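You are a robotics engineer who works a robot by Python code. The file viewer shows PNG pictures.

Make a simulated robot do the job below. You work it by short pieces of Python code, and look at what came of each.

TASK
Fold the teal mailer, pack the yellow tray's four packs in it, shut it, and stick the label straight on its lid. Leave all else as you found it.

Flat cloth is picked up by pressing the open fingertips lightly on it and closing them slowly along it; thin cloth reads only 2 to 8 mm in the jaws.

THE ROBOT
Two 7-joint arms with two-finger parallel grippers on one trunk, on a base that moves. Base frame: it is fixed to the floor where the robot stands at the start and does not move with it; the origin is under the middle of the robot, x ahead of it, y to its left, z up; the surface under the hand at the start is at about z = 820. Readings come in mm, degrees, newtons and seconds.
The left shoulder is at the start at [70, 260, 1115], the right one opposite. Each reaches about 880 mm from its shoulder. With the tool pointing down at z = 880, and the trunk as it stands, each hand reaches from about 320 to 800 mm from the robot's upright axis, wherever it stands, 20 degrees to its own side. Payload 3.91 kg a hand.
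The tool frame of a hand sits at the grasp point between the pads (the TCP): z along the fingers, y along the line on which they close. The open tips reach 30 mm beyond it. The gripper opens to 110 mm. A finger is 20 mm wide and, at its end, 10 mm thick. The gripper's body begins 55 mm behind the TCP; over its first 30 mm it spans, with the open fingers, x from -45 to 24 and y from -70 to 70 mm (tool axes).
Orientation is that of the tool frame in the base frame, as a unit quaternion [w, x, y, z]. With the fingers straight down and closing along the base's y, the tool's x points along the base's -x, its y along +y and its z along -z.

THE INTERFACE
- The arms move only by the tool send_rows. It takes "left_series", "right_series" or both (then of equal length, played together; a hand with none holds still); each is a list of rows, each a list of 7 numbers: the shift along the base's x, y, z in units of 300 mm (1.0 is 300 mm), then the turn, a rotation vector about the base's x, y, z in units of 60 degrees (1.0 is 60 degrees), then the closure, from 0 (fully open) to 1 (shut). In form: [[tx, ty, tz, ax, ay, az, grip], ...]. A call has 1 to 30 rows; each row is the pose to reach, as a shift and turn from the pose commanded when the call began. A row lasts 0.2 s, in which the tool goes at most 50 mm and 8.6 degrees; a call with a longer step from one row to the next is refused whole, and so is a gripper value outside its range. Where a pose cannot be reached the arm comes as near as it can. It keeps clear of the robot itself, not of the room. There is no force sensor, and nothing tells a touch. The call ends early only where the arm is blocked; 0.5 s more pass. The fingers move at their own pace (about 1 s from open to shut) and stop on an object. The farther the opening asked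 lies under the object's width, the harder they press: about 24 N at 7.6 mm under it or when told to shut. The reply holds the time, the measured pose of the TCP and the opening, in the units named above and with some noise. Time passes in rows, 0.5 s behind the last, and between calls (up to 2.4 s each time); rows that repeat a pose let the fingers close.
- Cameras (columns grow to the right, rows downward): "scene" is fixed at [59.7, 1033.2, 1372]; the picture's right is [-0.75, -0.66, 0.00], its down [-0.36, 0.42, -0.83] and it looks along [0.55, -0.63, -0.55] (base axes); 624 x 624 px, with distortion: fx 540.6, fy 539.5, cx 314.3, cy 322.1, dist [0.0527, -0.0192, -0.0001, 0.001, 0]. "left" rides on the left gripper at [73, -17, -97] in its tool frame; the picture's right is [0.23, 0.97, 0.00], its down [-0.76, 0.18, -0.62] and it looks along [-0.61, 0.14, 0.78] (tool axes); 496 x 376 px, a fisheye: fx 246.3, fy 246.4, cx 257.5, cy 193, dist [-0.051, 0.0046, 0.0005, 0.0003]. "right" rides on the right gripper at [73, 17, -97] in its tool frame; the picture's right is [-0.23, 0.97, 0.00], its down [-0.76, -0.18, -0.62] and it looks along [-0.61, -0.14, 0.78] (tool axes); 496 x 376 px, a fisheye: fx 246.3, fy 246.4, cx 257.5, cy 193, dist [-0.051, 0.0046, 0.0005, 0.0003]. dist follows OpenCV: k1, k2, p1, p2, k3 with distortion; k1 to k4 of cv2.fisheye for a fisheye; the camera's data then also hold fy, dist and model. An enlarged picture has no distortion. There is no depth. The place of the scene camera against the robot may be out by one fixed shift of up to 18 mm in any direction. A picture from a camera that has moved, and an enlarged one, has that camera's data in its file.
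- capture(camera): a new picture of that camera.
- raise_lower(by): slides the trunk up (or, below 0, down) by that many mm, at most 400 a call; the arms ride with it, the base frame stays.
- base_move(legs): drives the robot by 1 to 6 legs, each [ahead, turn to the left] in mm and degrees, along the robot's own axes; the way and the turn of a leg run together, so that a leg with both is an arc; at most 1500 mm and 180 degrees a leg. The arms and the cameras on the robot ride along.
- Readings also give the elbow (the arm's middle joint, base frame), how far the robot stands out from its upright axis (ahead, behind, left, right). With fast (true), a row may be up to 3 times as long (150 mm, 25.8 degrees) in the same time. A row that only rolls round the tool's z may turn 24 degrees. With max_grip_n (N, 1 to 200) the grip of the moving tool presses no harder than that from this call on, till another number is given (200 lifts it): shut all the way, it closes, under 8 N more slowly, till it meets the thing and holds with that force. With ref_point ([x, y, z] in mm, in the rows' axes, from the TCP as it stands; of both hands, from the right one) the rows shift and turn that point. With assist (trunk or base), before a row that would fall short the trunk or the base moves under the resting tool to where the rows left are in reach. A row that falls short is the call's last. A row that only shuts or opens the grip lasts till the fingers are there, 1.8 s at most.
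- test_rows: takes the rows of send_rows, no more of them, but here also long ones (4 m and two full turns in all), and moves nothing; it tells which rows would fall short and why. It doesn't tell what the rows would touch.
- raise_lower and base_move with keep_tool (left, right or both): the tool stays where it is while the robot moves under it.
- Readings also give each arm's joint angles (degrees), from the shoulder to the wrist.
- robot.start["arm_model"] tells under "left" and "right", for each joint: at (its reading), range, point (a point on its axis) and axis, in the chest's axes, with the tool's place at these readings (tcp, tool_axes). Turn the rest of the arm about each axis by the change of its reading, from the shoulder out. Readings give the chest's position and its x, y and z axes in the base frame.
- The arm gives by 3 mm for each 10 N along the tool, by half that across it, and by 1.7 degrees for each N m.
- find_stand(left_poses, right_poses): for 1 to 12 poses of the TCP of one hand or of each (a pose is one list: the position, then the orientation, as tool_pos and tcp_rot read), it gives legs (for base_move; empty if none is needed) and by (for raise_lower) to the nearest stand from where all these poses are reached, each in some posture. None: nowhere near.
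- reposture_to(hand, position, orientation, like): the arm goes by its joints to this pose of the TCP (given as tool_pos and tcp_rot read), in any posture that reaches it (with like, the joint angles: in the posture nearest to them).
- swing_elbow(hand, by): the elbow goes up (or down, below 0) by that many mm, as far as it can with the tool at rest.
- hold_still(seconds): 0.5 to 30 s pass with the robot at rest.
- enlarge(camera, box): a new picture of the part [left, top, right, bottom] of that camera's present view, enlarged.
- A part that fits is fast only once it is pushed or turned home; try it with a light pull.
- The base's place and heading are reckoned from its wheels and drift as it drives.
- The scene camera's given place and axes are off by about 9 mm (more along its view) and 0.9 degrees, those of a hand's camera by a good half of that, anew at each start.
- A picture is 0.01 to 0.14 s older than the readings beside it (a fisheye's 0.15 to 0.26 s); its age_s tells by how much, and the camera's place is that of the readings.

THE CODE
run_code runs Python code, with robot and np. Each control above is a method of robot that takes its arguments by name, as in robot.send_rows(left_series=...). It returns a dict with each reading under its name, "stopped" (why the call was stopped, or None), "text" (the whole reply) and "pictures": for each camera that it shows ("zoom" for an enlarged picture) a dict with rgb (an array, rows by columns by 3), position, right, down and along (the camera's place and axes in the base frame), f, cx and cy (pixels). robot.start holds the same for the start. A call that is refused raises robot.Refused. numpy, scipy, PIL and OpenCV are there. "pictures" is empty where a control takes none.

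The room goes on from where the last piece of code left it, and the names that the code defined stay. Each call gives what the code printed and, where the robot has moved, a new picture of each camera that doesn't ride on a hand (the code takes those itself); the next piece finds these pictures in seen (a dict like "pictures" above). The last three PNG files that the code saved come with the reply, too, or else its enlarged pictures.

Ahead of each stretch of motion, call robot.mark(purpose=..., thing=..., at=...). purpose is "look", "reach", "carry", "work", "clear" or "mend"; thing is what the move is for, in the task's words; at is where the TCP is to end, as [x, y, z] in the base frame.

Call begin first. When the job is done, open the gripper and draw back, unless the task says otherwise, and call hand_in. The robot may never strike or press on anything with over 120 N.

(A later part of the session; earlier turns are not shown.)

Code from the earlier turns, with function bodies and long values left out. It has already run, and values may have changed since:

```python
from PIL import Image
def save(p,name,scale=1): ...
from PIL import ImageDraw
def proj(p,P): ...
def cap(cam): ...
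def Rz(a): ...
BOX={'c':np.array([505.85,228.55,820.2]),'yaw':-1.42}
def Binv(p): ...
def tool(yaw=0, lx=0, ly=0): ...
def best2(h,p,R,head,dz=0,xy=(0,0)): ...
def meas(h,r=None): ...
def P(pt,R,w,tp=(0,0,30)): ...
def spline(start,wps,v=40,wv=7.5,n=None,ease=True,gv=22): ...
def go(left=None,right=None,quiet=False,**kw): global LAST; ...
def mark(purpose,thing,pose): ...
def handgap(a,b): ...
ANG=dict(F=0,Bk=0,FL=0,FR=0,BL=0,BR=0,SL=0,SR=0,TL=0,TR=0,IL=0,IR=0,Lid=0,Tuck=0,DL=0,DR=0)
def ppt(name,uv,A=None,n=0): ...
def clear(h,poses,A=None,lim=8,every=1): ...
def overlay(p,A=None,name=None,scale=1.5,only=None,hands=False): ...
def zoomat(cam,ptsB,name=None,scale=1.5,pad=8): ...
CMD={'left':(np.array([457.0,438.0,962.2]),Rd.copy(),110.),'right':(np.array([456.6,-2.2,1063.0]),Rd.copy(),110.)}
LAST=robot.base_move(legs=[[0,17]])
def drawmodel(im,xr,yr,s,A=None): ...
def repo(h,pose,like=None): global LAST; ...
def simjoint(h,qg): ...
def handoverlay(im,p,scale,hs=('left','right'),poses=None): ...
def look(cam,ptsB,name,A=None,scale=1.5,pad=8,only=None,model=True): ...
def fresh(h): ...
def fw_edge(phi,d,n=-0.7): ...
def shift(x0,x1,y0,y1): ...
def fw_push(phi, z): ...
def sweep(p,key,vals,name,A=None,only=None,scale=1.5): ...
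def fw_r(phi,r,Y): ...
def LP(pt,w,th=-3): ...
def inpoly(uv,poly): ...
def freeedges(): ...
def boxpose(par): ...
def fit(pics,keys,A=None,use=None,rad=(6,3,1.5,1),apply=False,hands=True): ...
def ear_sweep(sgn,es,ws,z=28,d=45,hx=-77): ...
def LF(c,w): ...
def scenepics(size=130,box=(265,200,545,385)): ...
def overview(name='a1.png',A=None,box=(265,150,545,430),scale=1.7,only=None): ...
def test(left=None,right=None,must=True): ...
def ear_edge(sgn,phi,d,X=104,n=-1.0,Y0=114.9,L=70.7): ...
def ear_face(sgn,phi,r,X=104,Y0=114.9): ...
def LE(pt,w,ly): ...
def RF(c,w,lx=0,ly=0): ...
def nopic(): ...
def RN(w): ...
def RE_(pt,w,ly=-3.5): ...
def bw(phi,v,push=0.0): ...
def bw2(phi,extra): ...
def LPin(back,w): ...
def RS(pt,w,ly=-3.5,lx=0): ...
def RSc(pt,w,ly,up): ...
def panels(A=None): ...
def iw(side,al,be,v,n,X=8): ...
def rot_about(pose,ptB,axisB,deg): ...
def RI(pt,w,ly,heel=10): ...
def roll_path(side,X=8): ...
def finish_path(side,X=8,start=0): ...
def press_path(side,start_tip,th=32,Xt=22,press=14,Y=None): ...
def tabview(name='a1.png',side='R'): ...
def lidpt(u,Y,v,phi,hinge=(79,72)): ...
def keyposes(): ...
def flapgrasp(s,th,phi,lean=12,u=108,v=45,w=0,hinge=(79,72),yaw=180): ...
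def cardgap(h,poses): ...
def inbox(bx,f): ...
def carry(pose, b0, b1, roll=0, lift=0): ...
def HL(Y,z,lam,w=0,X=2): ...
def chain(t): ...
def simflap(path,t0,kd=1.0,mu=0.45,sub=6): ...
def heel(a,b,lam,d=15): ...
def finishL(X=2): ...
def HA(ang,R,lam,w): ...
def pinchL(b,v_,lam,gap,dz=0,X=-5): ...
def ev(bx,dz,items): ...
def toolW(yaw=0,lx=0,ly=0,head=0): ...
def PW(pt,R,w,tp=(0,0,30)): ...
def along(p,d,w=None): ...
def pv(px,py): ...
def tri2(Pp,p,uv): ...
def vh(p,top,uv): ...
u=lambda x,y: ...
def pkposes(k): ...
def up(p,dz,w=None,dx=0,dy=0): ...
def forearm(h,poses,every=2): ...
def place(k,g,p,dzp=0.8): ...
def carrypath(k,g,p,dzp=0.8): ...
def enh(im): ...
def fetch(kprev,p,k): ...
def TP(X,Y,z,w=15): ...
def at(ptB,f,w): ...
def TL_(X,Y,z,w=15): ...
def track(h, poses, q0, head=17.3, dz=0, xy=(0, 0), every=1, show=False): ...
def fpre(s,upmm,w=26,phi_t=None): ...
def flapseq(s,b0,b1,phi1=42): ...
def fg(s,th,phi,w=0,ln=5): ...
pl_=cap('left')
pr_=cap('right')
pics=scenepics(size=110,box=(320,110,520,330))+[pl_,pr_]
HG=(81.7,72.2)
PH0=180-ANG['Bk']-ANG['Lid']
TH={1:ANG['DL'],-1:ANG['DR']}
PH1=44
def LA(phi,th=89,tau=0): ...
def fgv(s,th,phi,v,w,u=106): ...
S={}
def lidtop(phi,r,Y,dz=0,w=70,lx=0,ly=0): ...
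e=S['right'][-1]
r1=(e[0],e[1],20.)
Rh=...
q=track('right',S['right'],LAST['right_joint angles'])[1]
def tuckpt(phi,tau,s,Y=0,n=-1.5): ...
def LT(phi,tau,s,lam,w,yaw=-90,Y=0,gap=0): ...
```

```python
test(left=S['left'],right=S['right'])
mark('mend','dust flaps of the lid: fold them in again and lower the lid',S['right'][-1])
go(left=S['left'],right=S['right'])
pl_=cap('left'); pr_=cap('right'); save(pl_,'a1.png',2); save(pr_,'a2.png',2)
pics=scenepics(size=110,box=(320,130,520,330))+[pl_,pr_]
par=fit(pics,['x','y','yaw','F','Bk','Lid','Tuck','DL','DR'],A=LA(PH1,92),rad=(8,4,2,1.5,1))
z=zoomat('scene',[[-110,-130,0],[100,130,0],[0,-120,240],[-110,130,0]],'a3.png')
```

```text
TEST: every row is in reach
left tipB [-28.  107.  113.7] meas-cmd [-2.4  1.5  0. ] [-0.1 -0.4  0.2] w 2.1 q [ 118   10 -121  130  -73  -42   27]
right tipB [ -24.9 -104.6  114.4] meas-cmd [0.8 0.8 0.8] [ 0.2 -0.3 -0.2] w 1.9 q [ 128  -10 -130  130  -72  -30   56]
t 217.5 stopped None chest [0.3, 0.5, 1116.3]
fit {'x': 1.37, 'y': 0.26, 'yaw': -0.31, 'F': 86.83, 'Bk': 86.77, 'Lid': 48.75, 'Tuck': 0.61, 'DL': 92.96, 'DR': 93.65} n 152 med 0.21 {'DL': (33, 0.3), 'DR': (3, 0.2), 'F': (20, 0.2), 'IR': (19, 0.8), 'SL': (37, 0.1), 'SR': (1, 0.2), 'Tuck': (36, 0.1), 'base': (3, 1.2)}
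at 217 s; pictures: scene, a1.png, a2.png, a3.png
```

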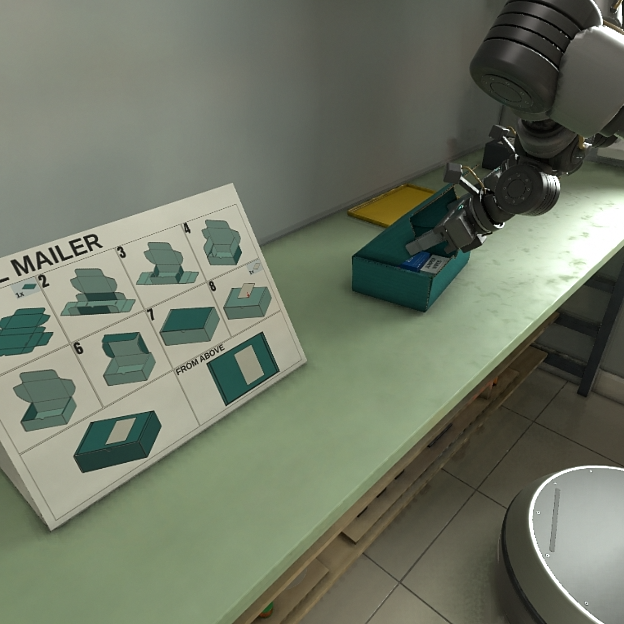

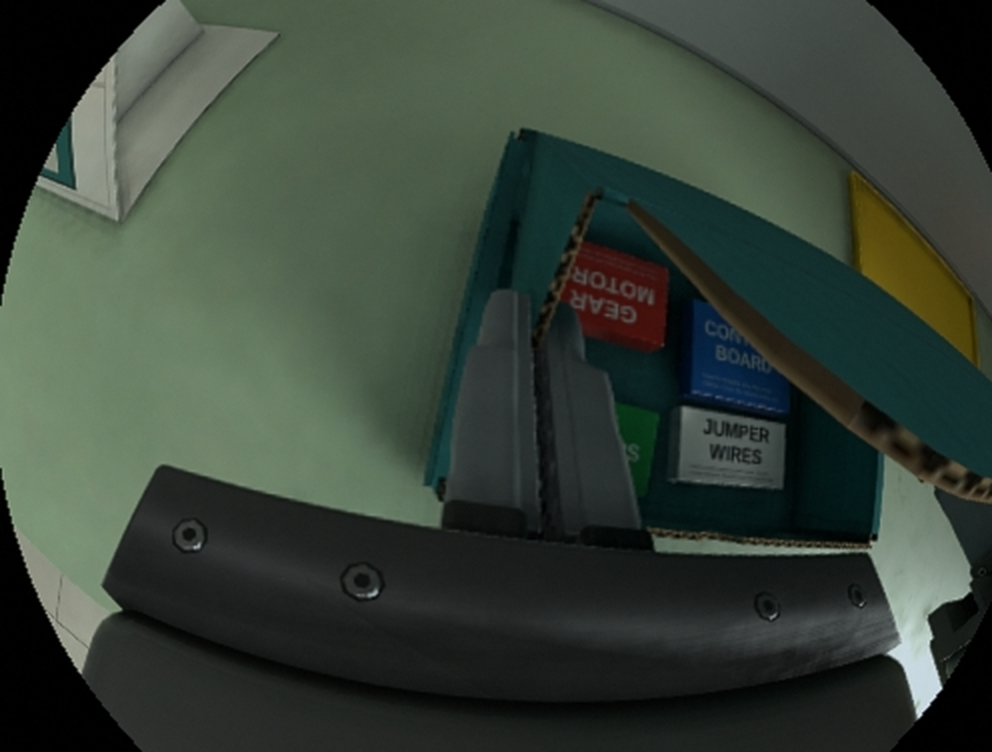

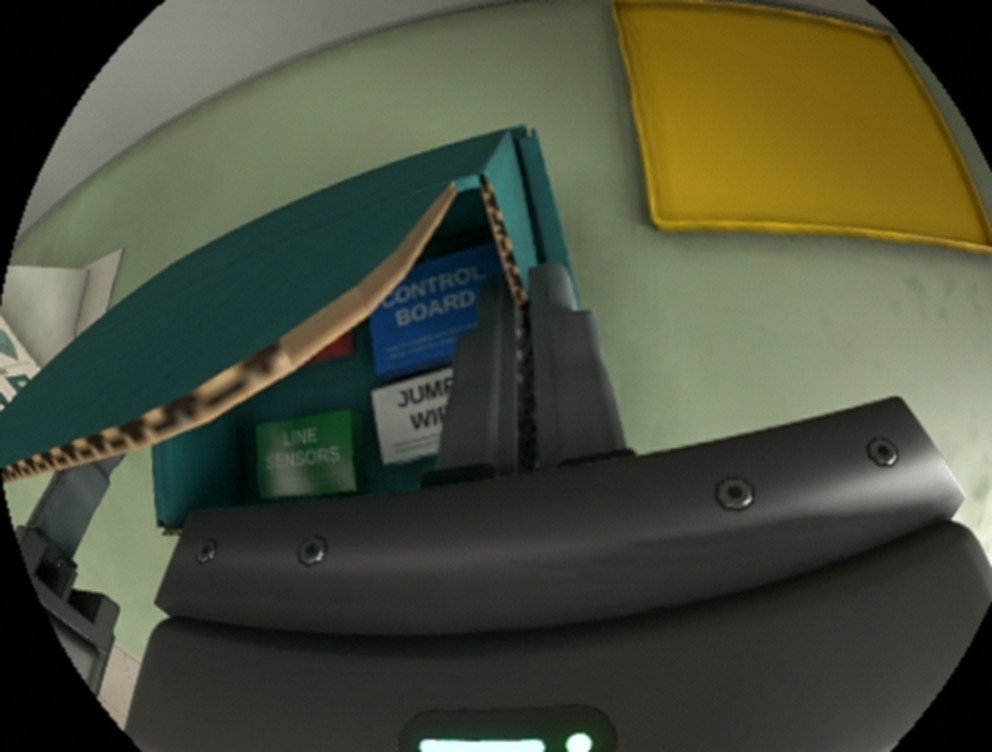

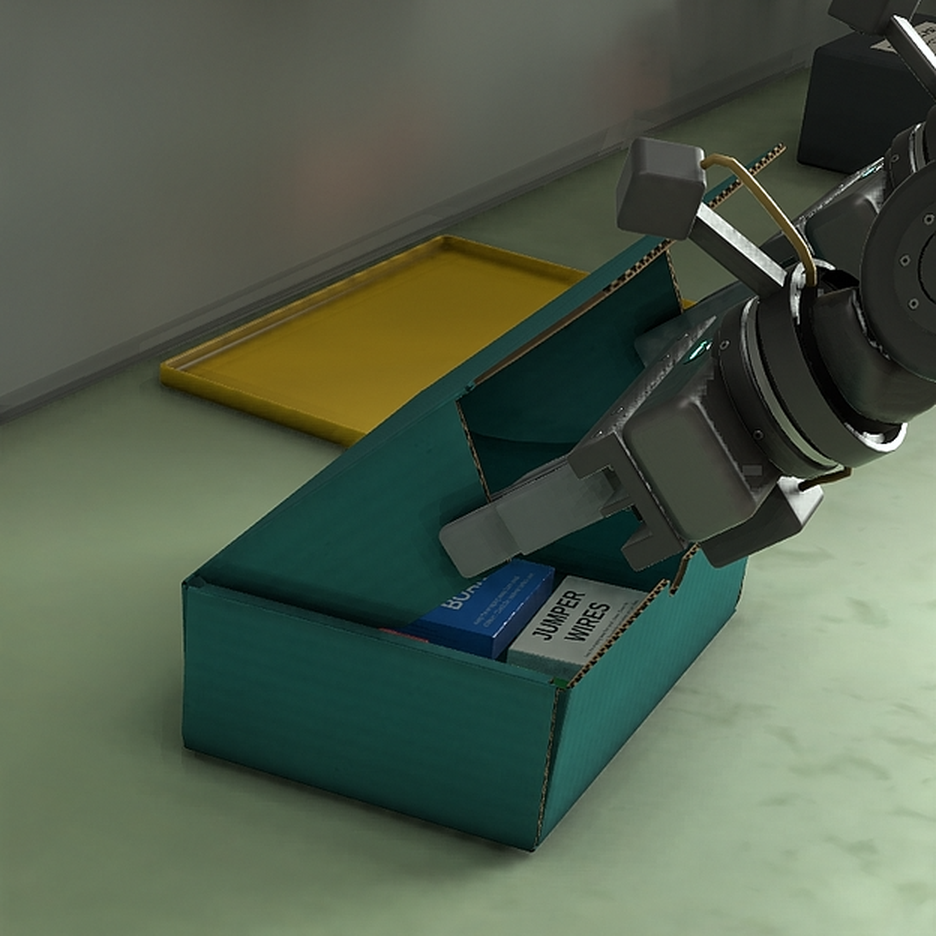

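```python
l1=fg(1,88,PH1); e=fg(-1,88,PH1); r1=(e[0],e[1],18.)
Rh=[e,r1]+spline(r1,[along(r1,30),P([-48,-165,152],tool(180,-37,-4),30),P([8,-182,190],tool(180,-14,-4),50),P([48,-105,172],tool(180,0,-2),70),lidtop(PH1,55,-15,30),lidtop(PH1,55,-10,12)],v=34,wv=7.5)
test(left=[l1],right=Rh)
mark('reach','lid of the mailer: hold it down from above',Rh[-1])
go(left=[l1],right=Rh)
pl_=cap('left'); pr_=cap('right'); save(pl_,'a1.png',2); save(pr_,'a2.png',2)
pics=scenepics(size=110,box=(320,130,520,330))+[pl_,pr_]
par=fit(pics,['x','y','z','roll','pitch','yaw','F','Bk','Lid','Tuck','DL','DR'],A=LA(PH1,88.5),rad=(8,4,2,1.5,1))
z=zoomat('scene',[[-110,-130,0],[100,130,0],[0,-120,240],[-110,130,0]],'a3.png')
```

```text
TEST: every row is in reach
left tipB [-26.4 109.2 112.7] meas-cmd [-0.4  0.6 -0.7] [0.1 0.4 0.1] w 2.1 q [ 118   12 -120  130  -71  -42   20]
right tipB [ 51.1  -9.1 124.5] meas-cmd [-0.5  0.9  1. ] [ 0.   0.2 -0. ] w 69.9 q [ 117  -14 -133   53  -63   50  -14]
t 221.4 stopped None chest [0.2, 0.3, 1114.7]
fit {'x': -2.45, 'y': 5.04, 'z': -3.35, 'roll': 1.94, 'pitch': 0.72, 'yaw': -0.96, 'F': 87.89, 'Bk': 84.58, 'Lid': 51.55, 'Tuck': -0.15, 'DL': 88.54, 'DR': 90.39} n 126 med 0.13 {'BL': (3, 0.2), 'BR': (1, 1.6), 'DL': (31, 0.1), 'DR': (4, 0.0), 'F': (15, 0.4), 'IL': (2, 0.9), 'IR': (10, 0.6), 'SL': (40, 0.1), 'SR': (1, 0.1), 'Tuck': (14, 0.1), 'base': (5, 0.1)}
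at 221 s; pictures: scene, a1.png, a2.png, a3.png
```

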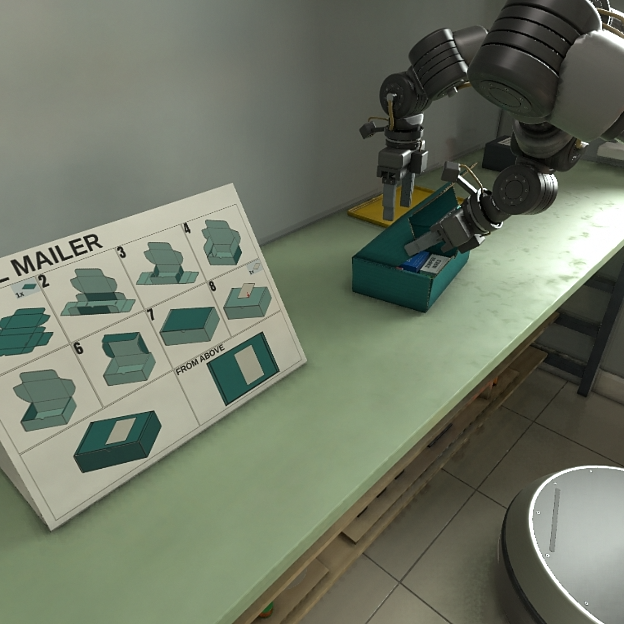

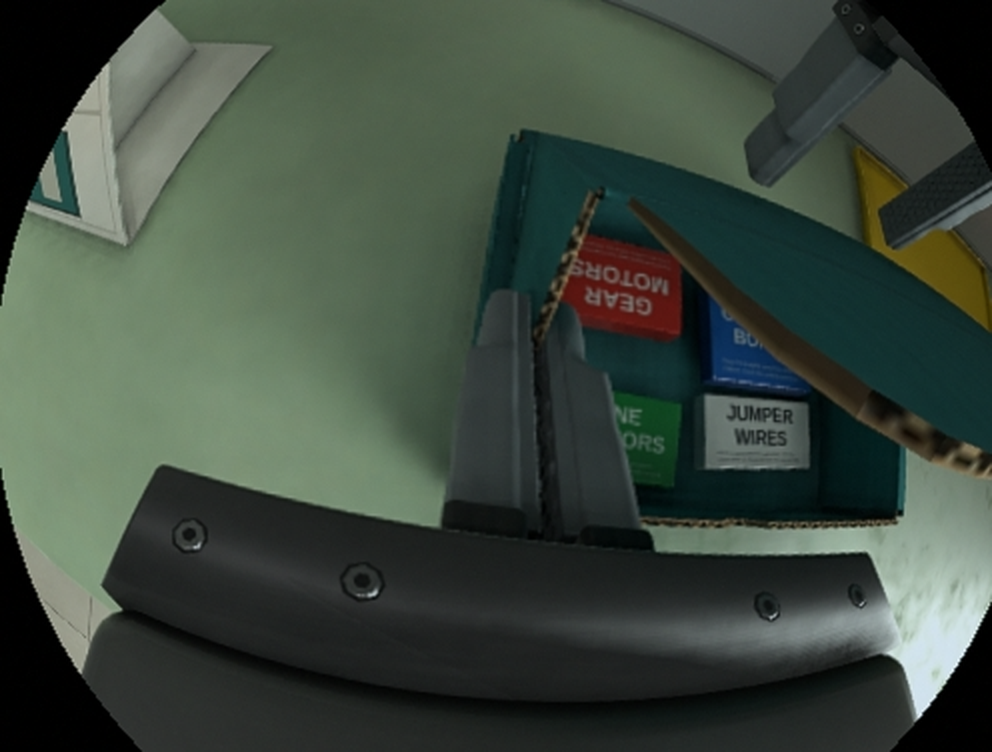

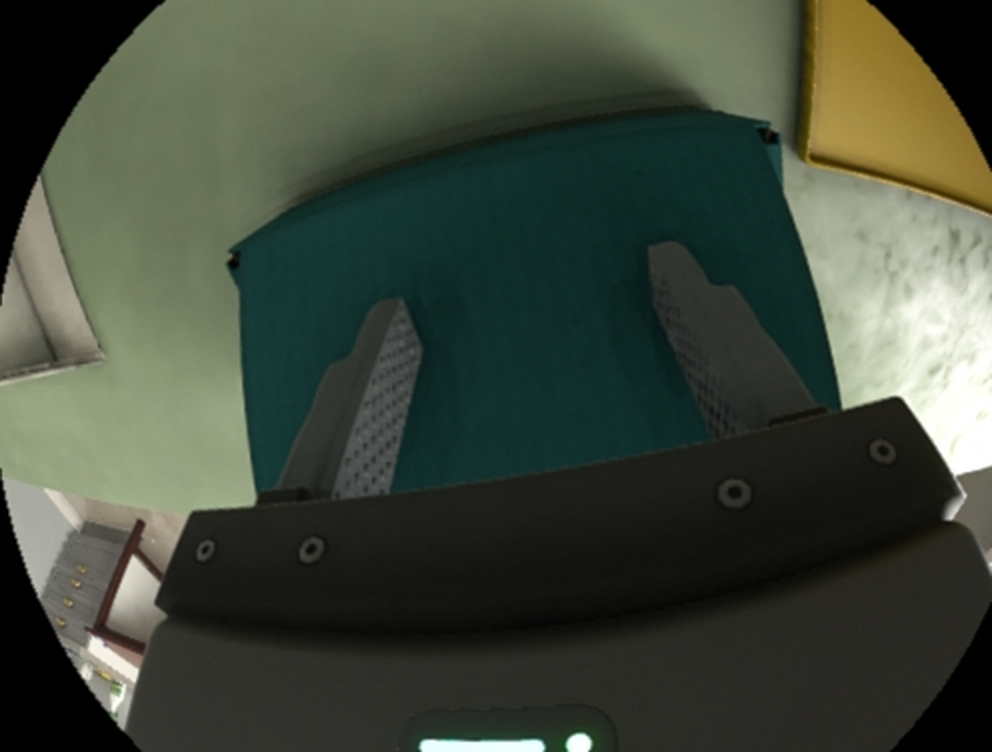

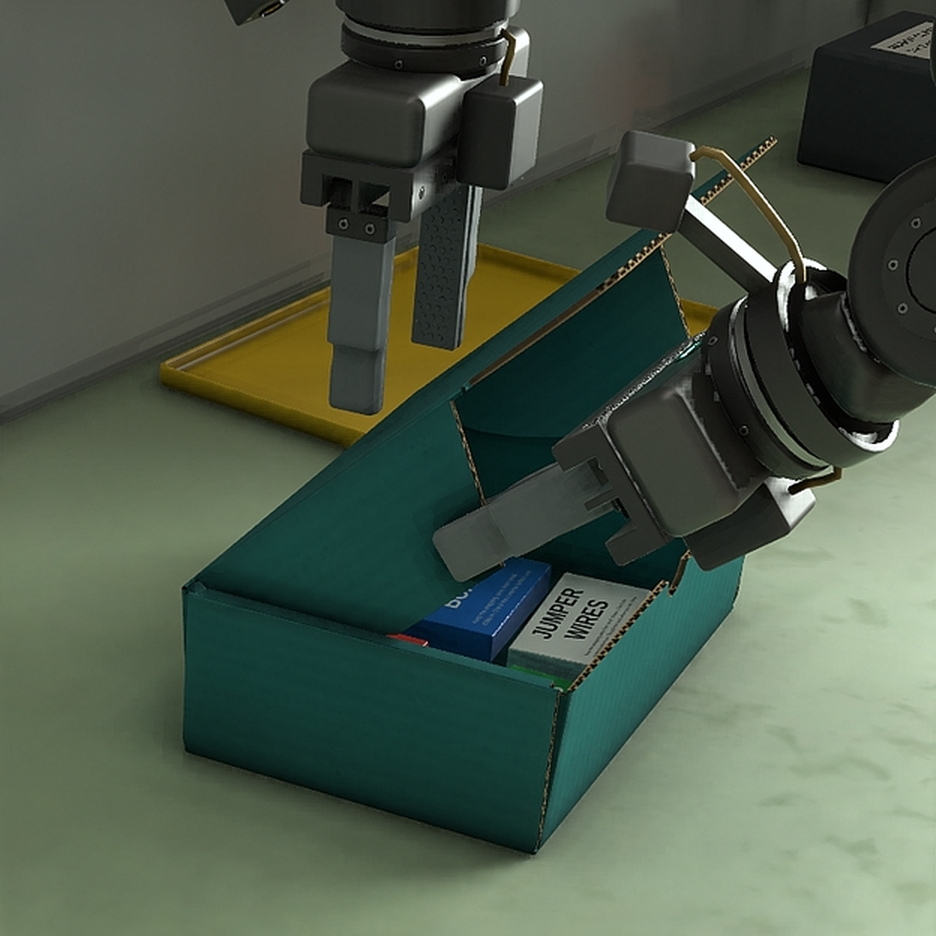

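```python
par=fit(pics,['x','y','yaw','Bk','Lid','Tuck','DL','DR'],A={**LA(PH1,88.5),'F':86.7},rad=(5,3,1.5,1),apply=True)
print(180-ANG['Bk']-ANG['Lid'],ppt('Bk',(0,71)))
overlay(pr_,None,'a2.png',2,only=['Lid','Bk','TL','TR','SL','SR']); overlay(pl_,None,'a1.png',2,only=['Lid','Bk','TL','TR','SL','SR','F','DL','Tuck'])
z=look('scene',[[-110,-130,0],[100,130,0],[0,-120,240],[-110,130,0]],'a3.png')
```

```text
fit {'x': 1.17, 'y': 0.52, 'yaw': -0.07, 'Bk': 85.31, 'Lid': 50.19, 'Tuck': 0.39, 'DL': 88.12, 'DR': 91.65} n 135 med 0.16 {'BL': (2, 0.0), 'DL': (32, 0.2), 'DR': (5, 0.2), 'F': (17, 0.2), 'IR': (16, 0.5), 'SL': (41, 0.1), 'SR': (8, 0.6), 'Tuck': (14, 0.2)}
44.49917524095732 [80.81  0.   72.26]
at 221 s; pictures: a2.png, a1.png, a3.png
```

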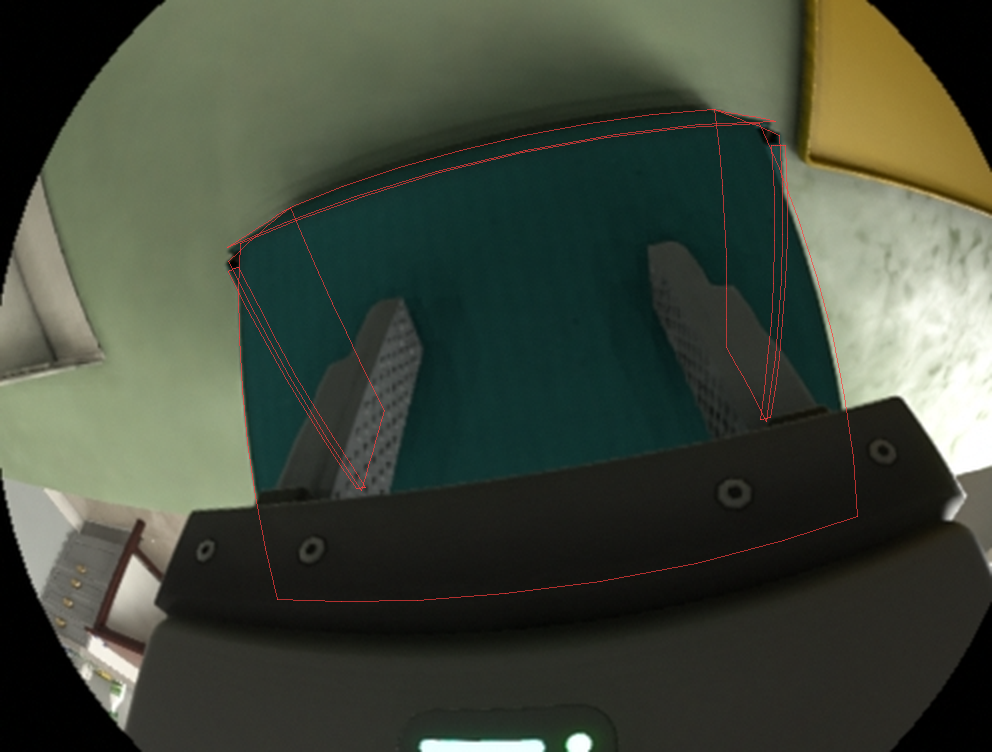

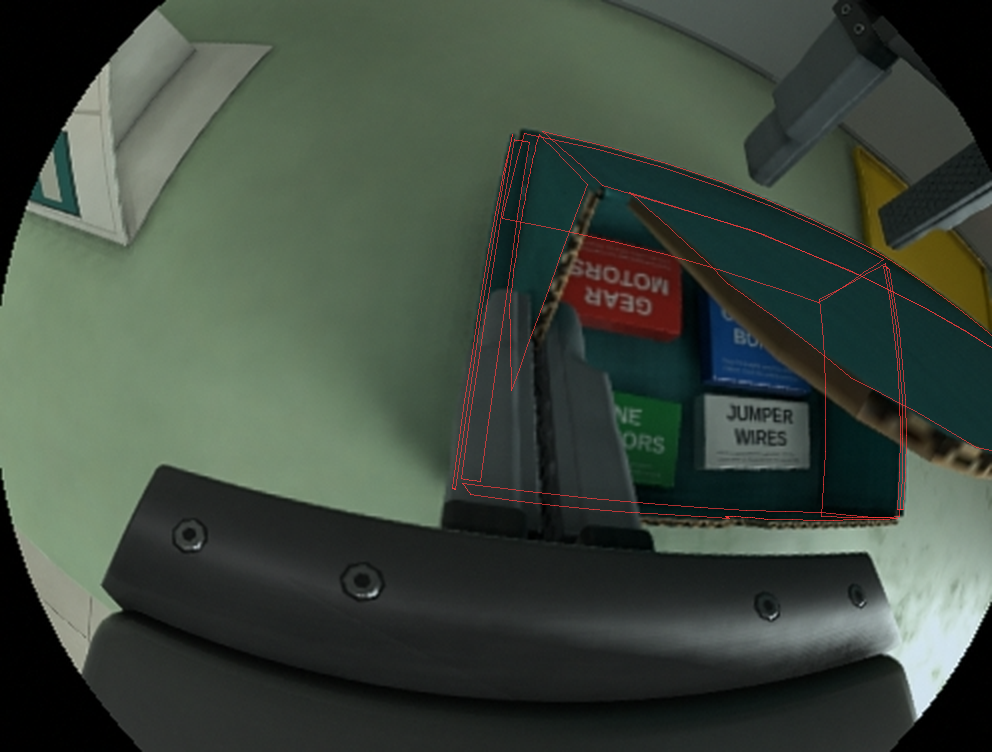

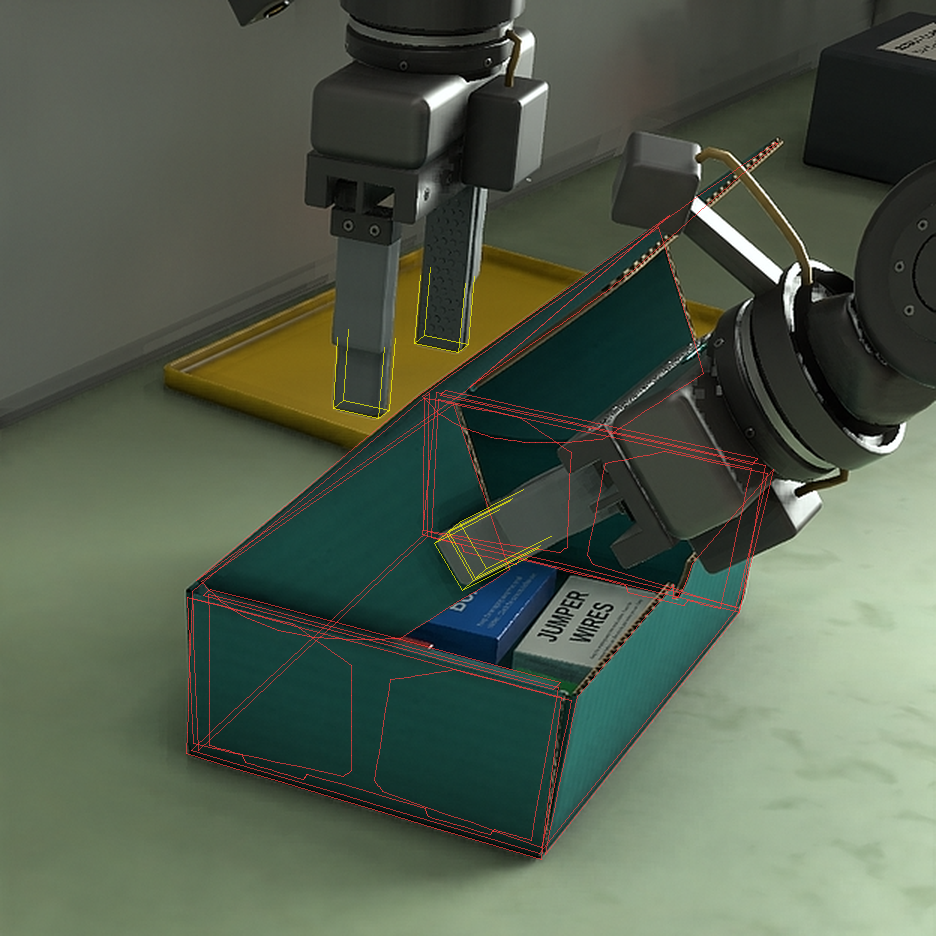

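```python
HG=(80.8,72.2)
Rr=[lidtop(44,55,-8,d) for d in (6,1,-2.5,-3.5)]
c=CMD['left']; l1=(c[0],c[1],18.)
pre=along(LT(45,0,50,45,30,gap=13),42)
Lp=[c]*4+[l1]+spline(l1,[along(l1,30),P([-92,100,165],tool(205,-49,0),22),P([-112,45,212],tool(250,-46,0),30),pre],v=30,wv=7.8)
clear('left',Lp[6:],LA(46),lim=20); clear('left',Lp[6:],LA(52),lim=14); print(len(Lp),min(handgap(x,Rr[-1]) for x in Lp),track('left',Lp,LAST['left_joint angles'])[0])
test(left=Lp,right=Rr)
mark('reach','tuck flap of the lid',pre)
go(left=Lp,right=Rr)
pl_=cap('left'); pr_=cap('right'); save(pl_,'a1.png',2)
pics=scenepics(size=110,box=(320,130,520,330))+[pl_,pr_]
par=fit(pics,['x','y','yaw','F','Bk','Lid','Tuck'],A={**LA(46,88.5),'F':86.7},rad=(12,8,5,3,1.5,1),apply=True)
print(180-ANG['Bk']-ANG['Lid'],ppt('Bk',(0,71)))
z=look('scene',[[-110,-130,0],[100,130,0],[0,-120,240],[-110,130,0]],'a3.png')
```

```text
left near: {}
left near: {}
20 77.38166252240985 (1, 9, [137, 2, -128, 142, -62, -34, 58])
TEST: every row is in reach
left tipB [-89.2   0.2 240.5] meas-cmd [-1.3  0.2  0.3] [-0.2  0.   0.3] w 30.0 q [ 145   -2 -111  127  -63   -7  121]
right tipB [ 52.1  -7.7 109.7] meas-cmd [1.2 0.3 1.7] [-0.1 -0.1  0. ] w 70.0 q [ 115  -14 -134   52  -63   49  -14]
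t 226.1 stopped None chest [-0.2, 0.3, 1114.8]
fit {'x': -0.56, 'y': -0.33, 'yaw': 0.11, 'F': 86.17, 'Bk': 84.9, 'Lid': 52.69, 'Tuck': -2.2} n 260 med 0.25 {'BL': (3, 0.5), 'BR': (1, 0.5), 'DL': (35, 0.3), 'DR': (28, 0.2), 'F': (95, 0.3), 'FL': (1, 0.2), 'FR': (1, 2.2), 'IR': (34, 0.4), 'SL': (41, 0.1), 'SR': (17, 0.5), 'base': (4, 0.3)}
42.412377521642206 [81.31  0.   72.22]
at 226 s; pictures: scene, a1.png, a3.png
```

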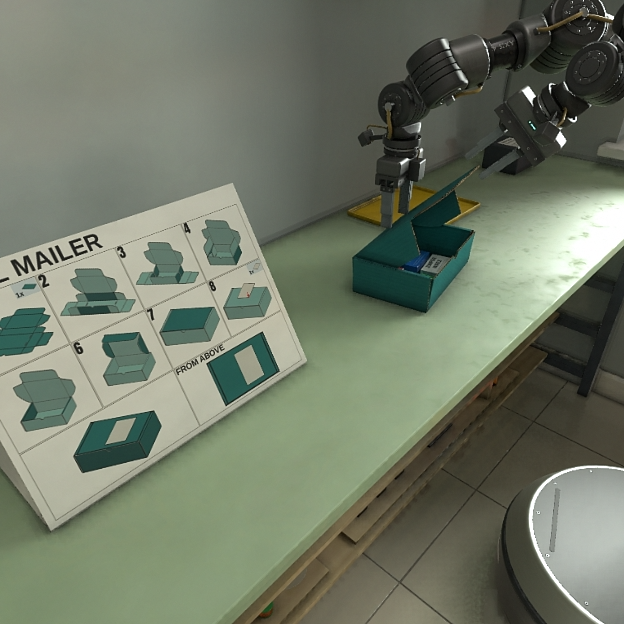

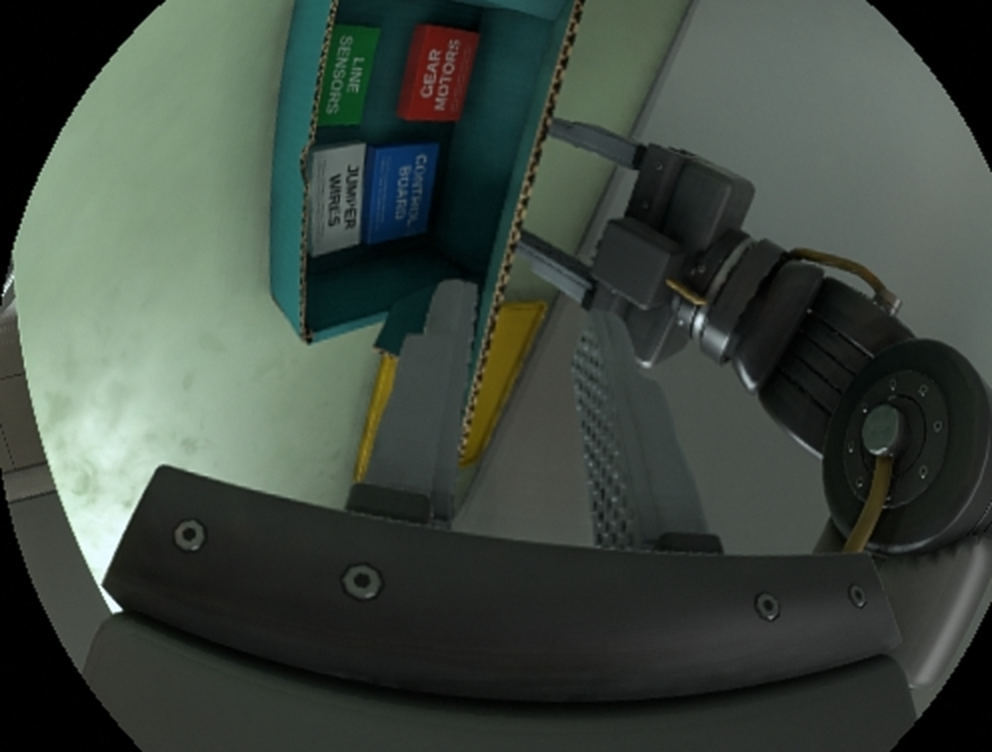

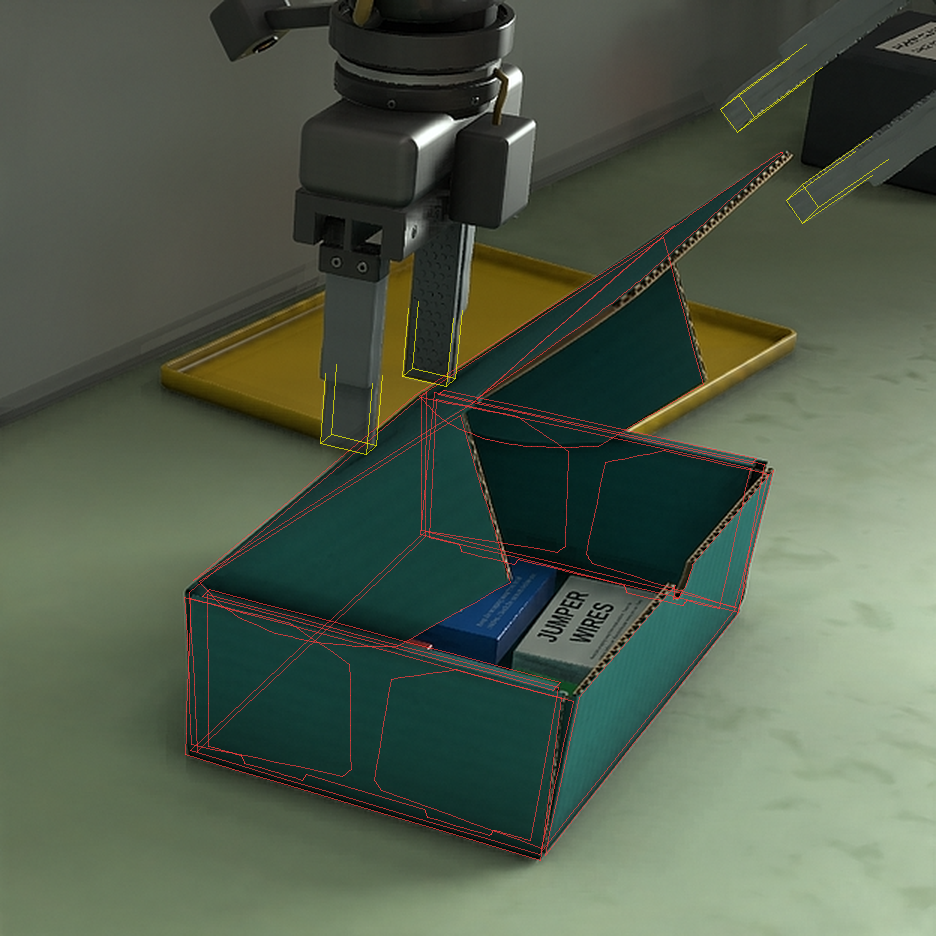

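```python
HG=(81.3,72.2); ph=42.4
Lp=spline(CMD['left'],[along(LT(ph,0,51,45,26,gap=10),22),LT(ph,0,51,45,20,gap=4)],v=18)
fold=[(2,51),(10,51),(20,50.5),(30,50),(40,49.5),(50,49),(60,48.5),(69,48),(77,47.5),(82,47)]
Lp+=[LT(ph,t,s_,45,20) for t,s_ in fold]
clear('left',Lp[-10:],[LA(ph,88.5,t) for t,_ in fold],lim=6); test(left=Lp)
mark('work','tuck flap of the lid: fold it down',Lp[-1])
go(left=Lp)
pl_=cap('left'); pr_=cap('right'); save(pl_,'a1.png',2)
pics=scenepics(size=110,box=(320,130,520,330))+[pl_,pr_]
par=fit(pics,['x','y','yaw','F','Bk','Lid','Tuck'],A={**LA(42,88.5,80),'F':86.7},rad=(12,8,5,3,1.5,1),apply=True)
print(180-ANG['Bk']-ANG['Lid'],ppt('Bk',(0,71)))
z=look('scene',[[-110,-130,0],[100,130,0],[0,-120,200],[-110,130,0]],'a3.png')
```

```text
left near: {('f+', 'Tuck'): (-0.0, 9), ('f-', 'Tuck'): (1.9, 9)}
TEST: every row is in reach
left tipB [-73.4   0.4 135.7] meas-cmd [-2.7  0.4  0.9] [-0.2  0.   0.1] w 20.2 q [ 132  -10 -120  127  -64  -23  128]
right tipB [ 52.3  -7.5 108.3] meas-cmd [1.  0.3 0.3] [0. 0. 0.] w 69.9 q [ 115  -14 -133   53  -63   48  -14]
t 229.4 stopped None chest [-0.2, 0.2, 1114.6]
fit {'x': 0.92, 'y': 0.04, 'yaw': 0.1, 'F': 86.42, 'Bk': 86.76, 'Lid': 58.45, 'Tuck': 36.4} n 234 med 0.16 {'BL': (1, 0.1), 'BR': (1, 0.3), 'DL': (6, 0.6), 'F': (92, 0.2), 'FL': (1, 0.3), 'IR': (14, 0.4), 'SL': (45, 0.1), 'SR': (21, 0.4), 'Tuck': (45, 0.2), 'base': (8, 0.6)}
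34.795037549073925 [79.01  0.   72.39]
at 229 s; pictures: scene, a1.png, a3.png
```

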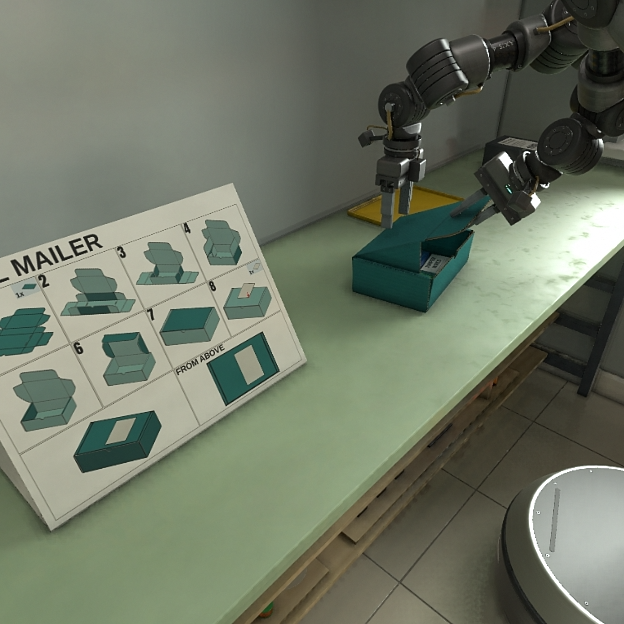

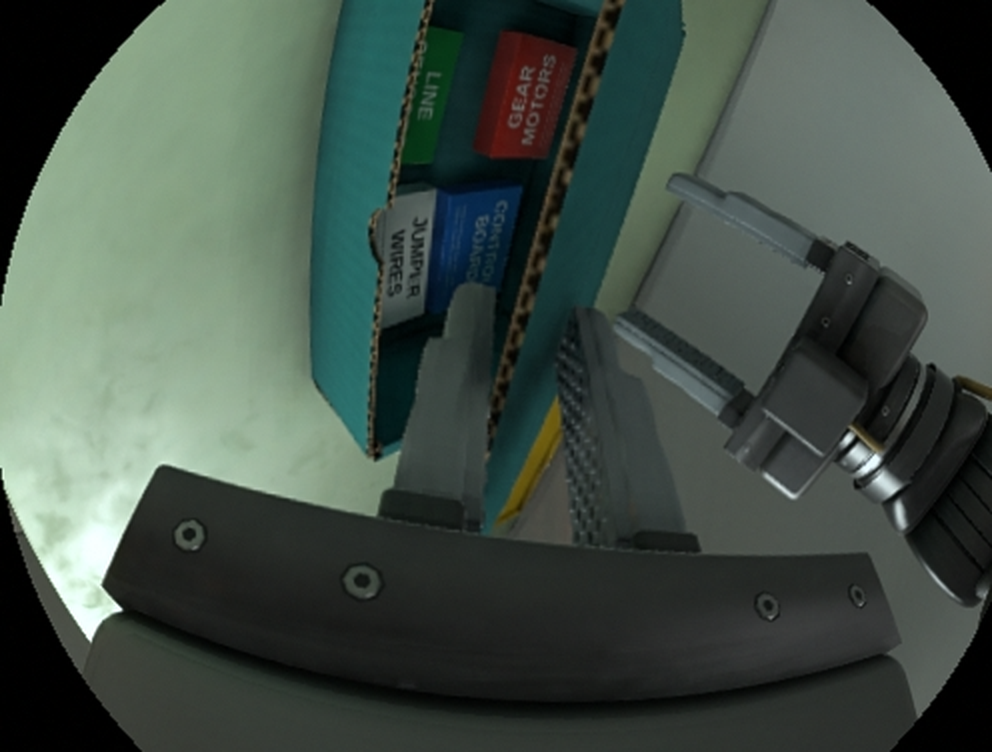

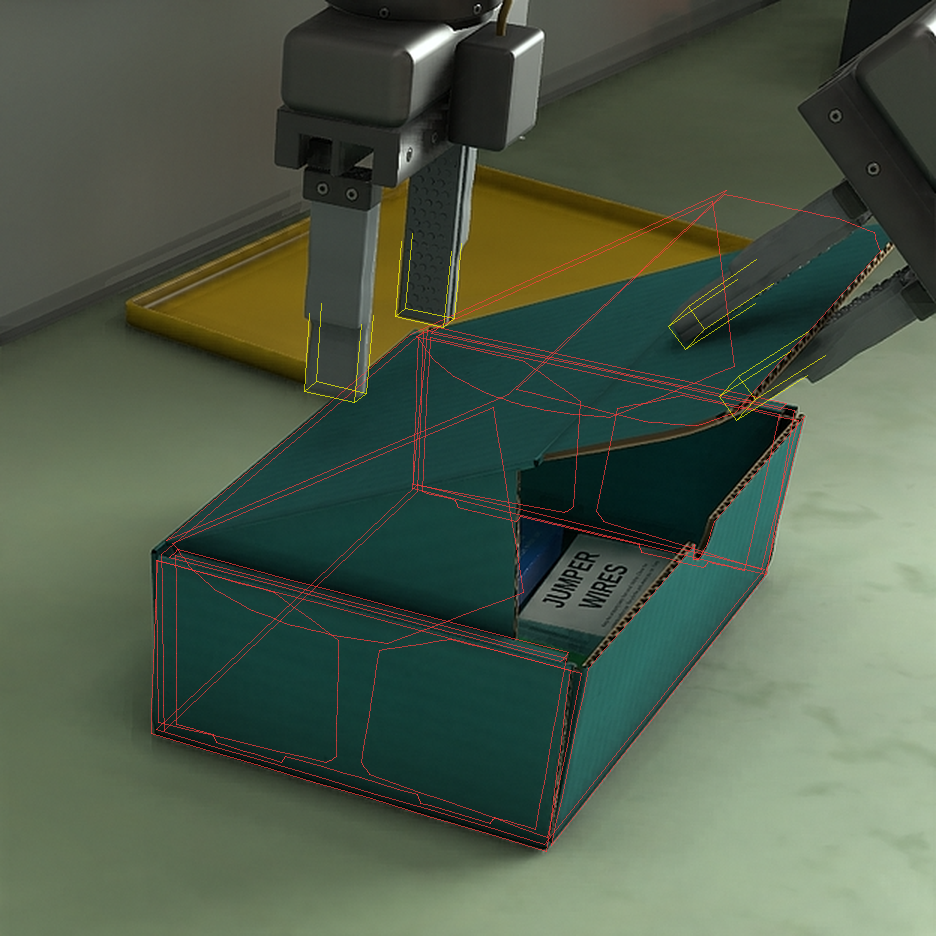

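```python
par=fit(pics,['x','y','yaw','F','Bk','Lid','Tuck'],A={'Bk':85.5,'Lid':67,'Tuck':4,'DL':88.5,'DR':88.5,'F':86.5},rad=(8,5,3,1.5,1),apply=True)
print(180-ANG['Bk']-ANG['Lid'],ppt('Bk',(0,71)))
m=meas('left'); q=Binv(m[0]+m[1]@[0,10,30]); (O,U,V,N),_=panels()['Tuck']; print(q,(q-O)@V,(q-O)@N)
z=look('scene',[[-110,-130,0],[100,130,0],[0,-120,200],[-110,130,0]],'a3.png'); overlay(pl_,None,'a1.png',2,only=['Lid','F','Tuck','DR'])
```

```text
fit {'x': -0.03, 'y': 0.05, 'yaw': -0.0, 'F': 86.45, 'Bk': 85.37, 'Lid': 69.15, 'Tuck': 1.9} n 277 med 0.15 {'BL': (1, 0.1), 'BR': (2, 0.2), 'DL': (22, 0.4), 'F': (92, 0.2), 'FL': (1, 0.3), 'IR': (13, 0.3), 'SL': (42, 0.1), 'SR': (19, 0.3), 'Tuck': (78, 0.1), 'base': (7, 0.9)}
25.48452244296608 [80.73  0.   72.27]
[-67.23   0.4  142.75] 17.89088279175368 -0.5553811658258143
at 229 s; pictures: a3.png, a1.png
```

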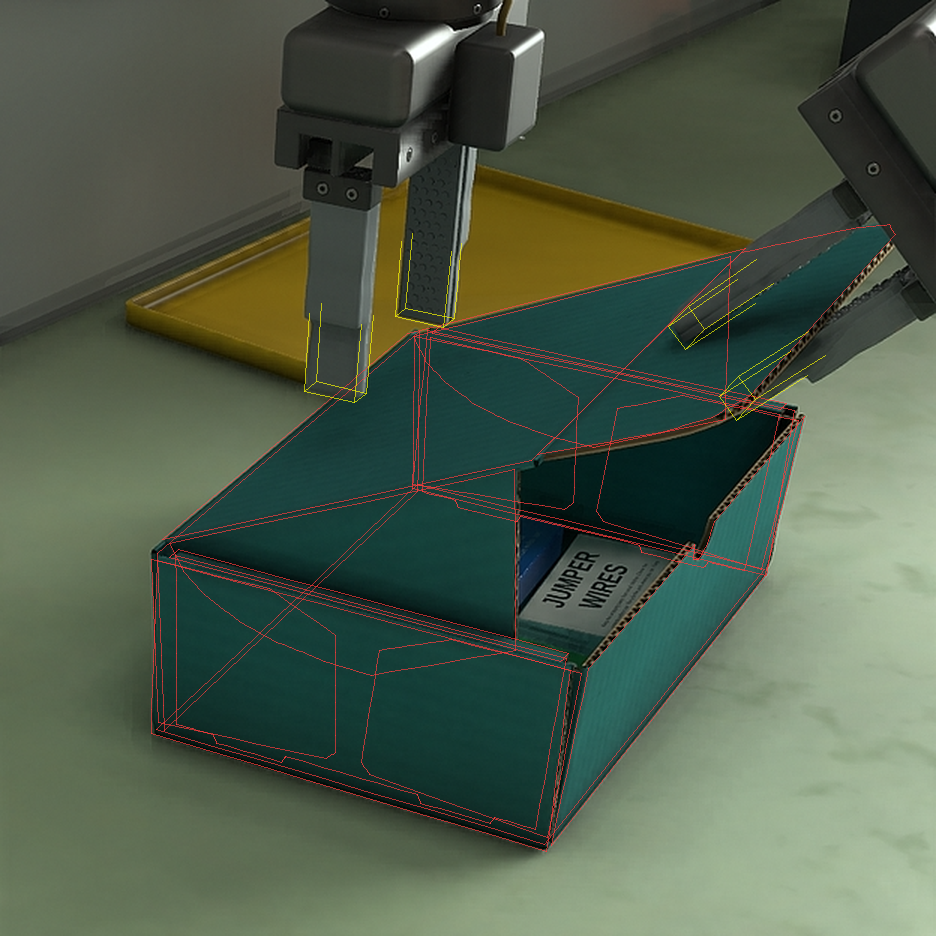

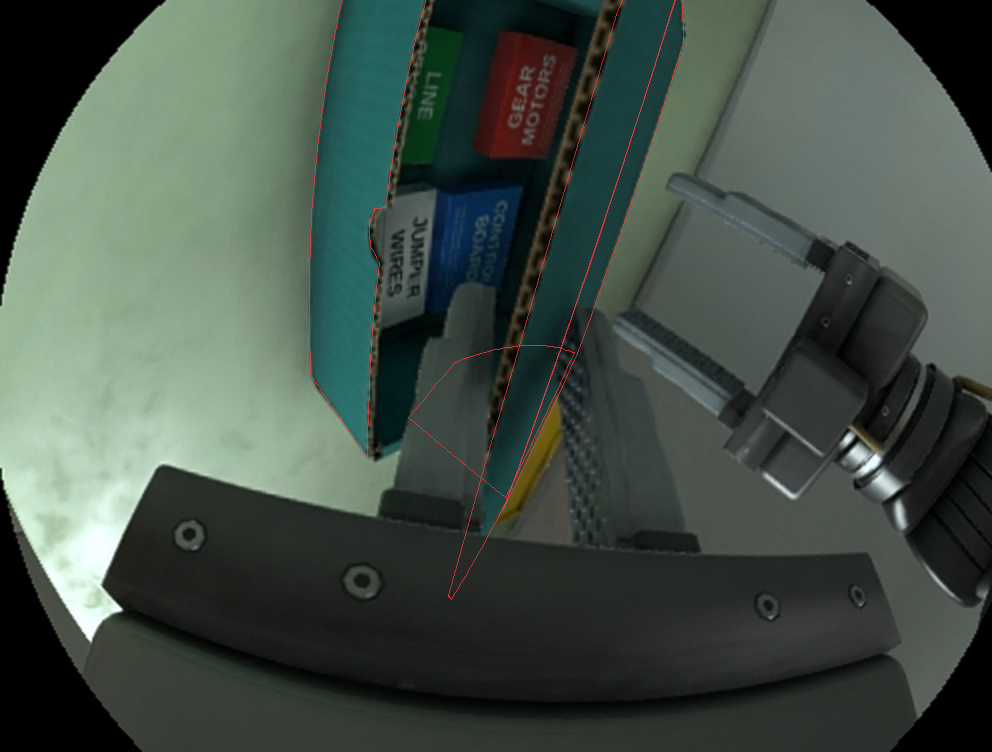

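```python
m=meas('right'); tp=lambda q:Binv(m[0]+m[1]@np.array(q,float))
zs=zoomat('scene',[tp([-50,-60,-110]),tp([30,60,-45]),tp([-50,60,-45]),tp([30,-60,-110])],pad=2)
zl=zoomat('left',[tp([-50,-60,-110]),tp([30,60,-45]),tp([-50,60,-45]),tp([30,-60,-110])],pad=2)
for z_,n in ((zs,'a1.png'),(zl,'a2.png')):
    im=Image.fromarray(z_['rgb']).resize((int(z_['rgb'].shape[1]*1.5),)*2,Image.LANCZOS); d=ImageDraw.Draw(im)
    for box_ in (((-45,-24),(-22,22),(-105,-55)),((-24,24),(-58,58),(-75,-55))):
        C=np.array([[x,y,z] for x in box_[0] for y in box_[1] for z in box_[2]],float); uv=(proj(z_,C@m[1].T+m[0])+0.5)*1.5-0.5
        for i in range(8):
            for j in range(i):
                if (C[i]!=C[j]).sum()==1: d.line([tuple(uv[i]),tuple(uv[j])],fill=(255,255,0))
    im.save(n)
```

```text
at 229 s; pictures: a1.png, a2.png
```

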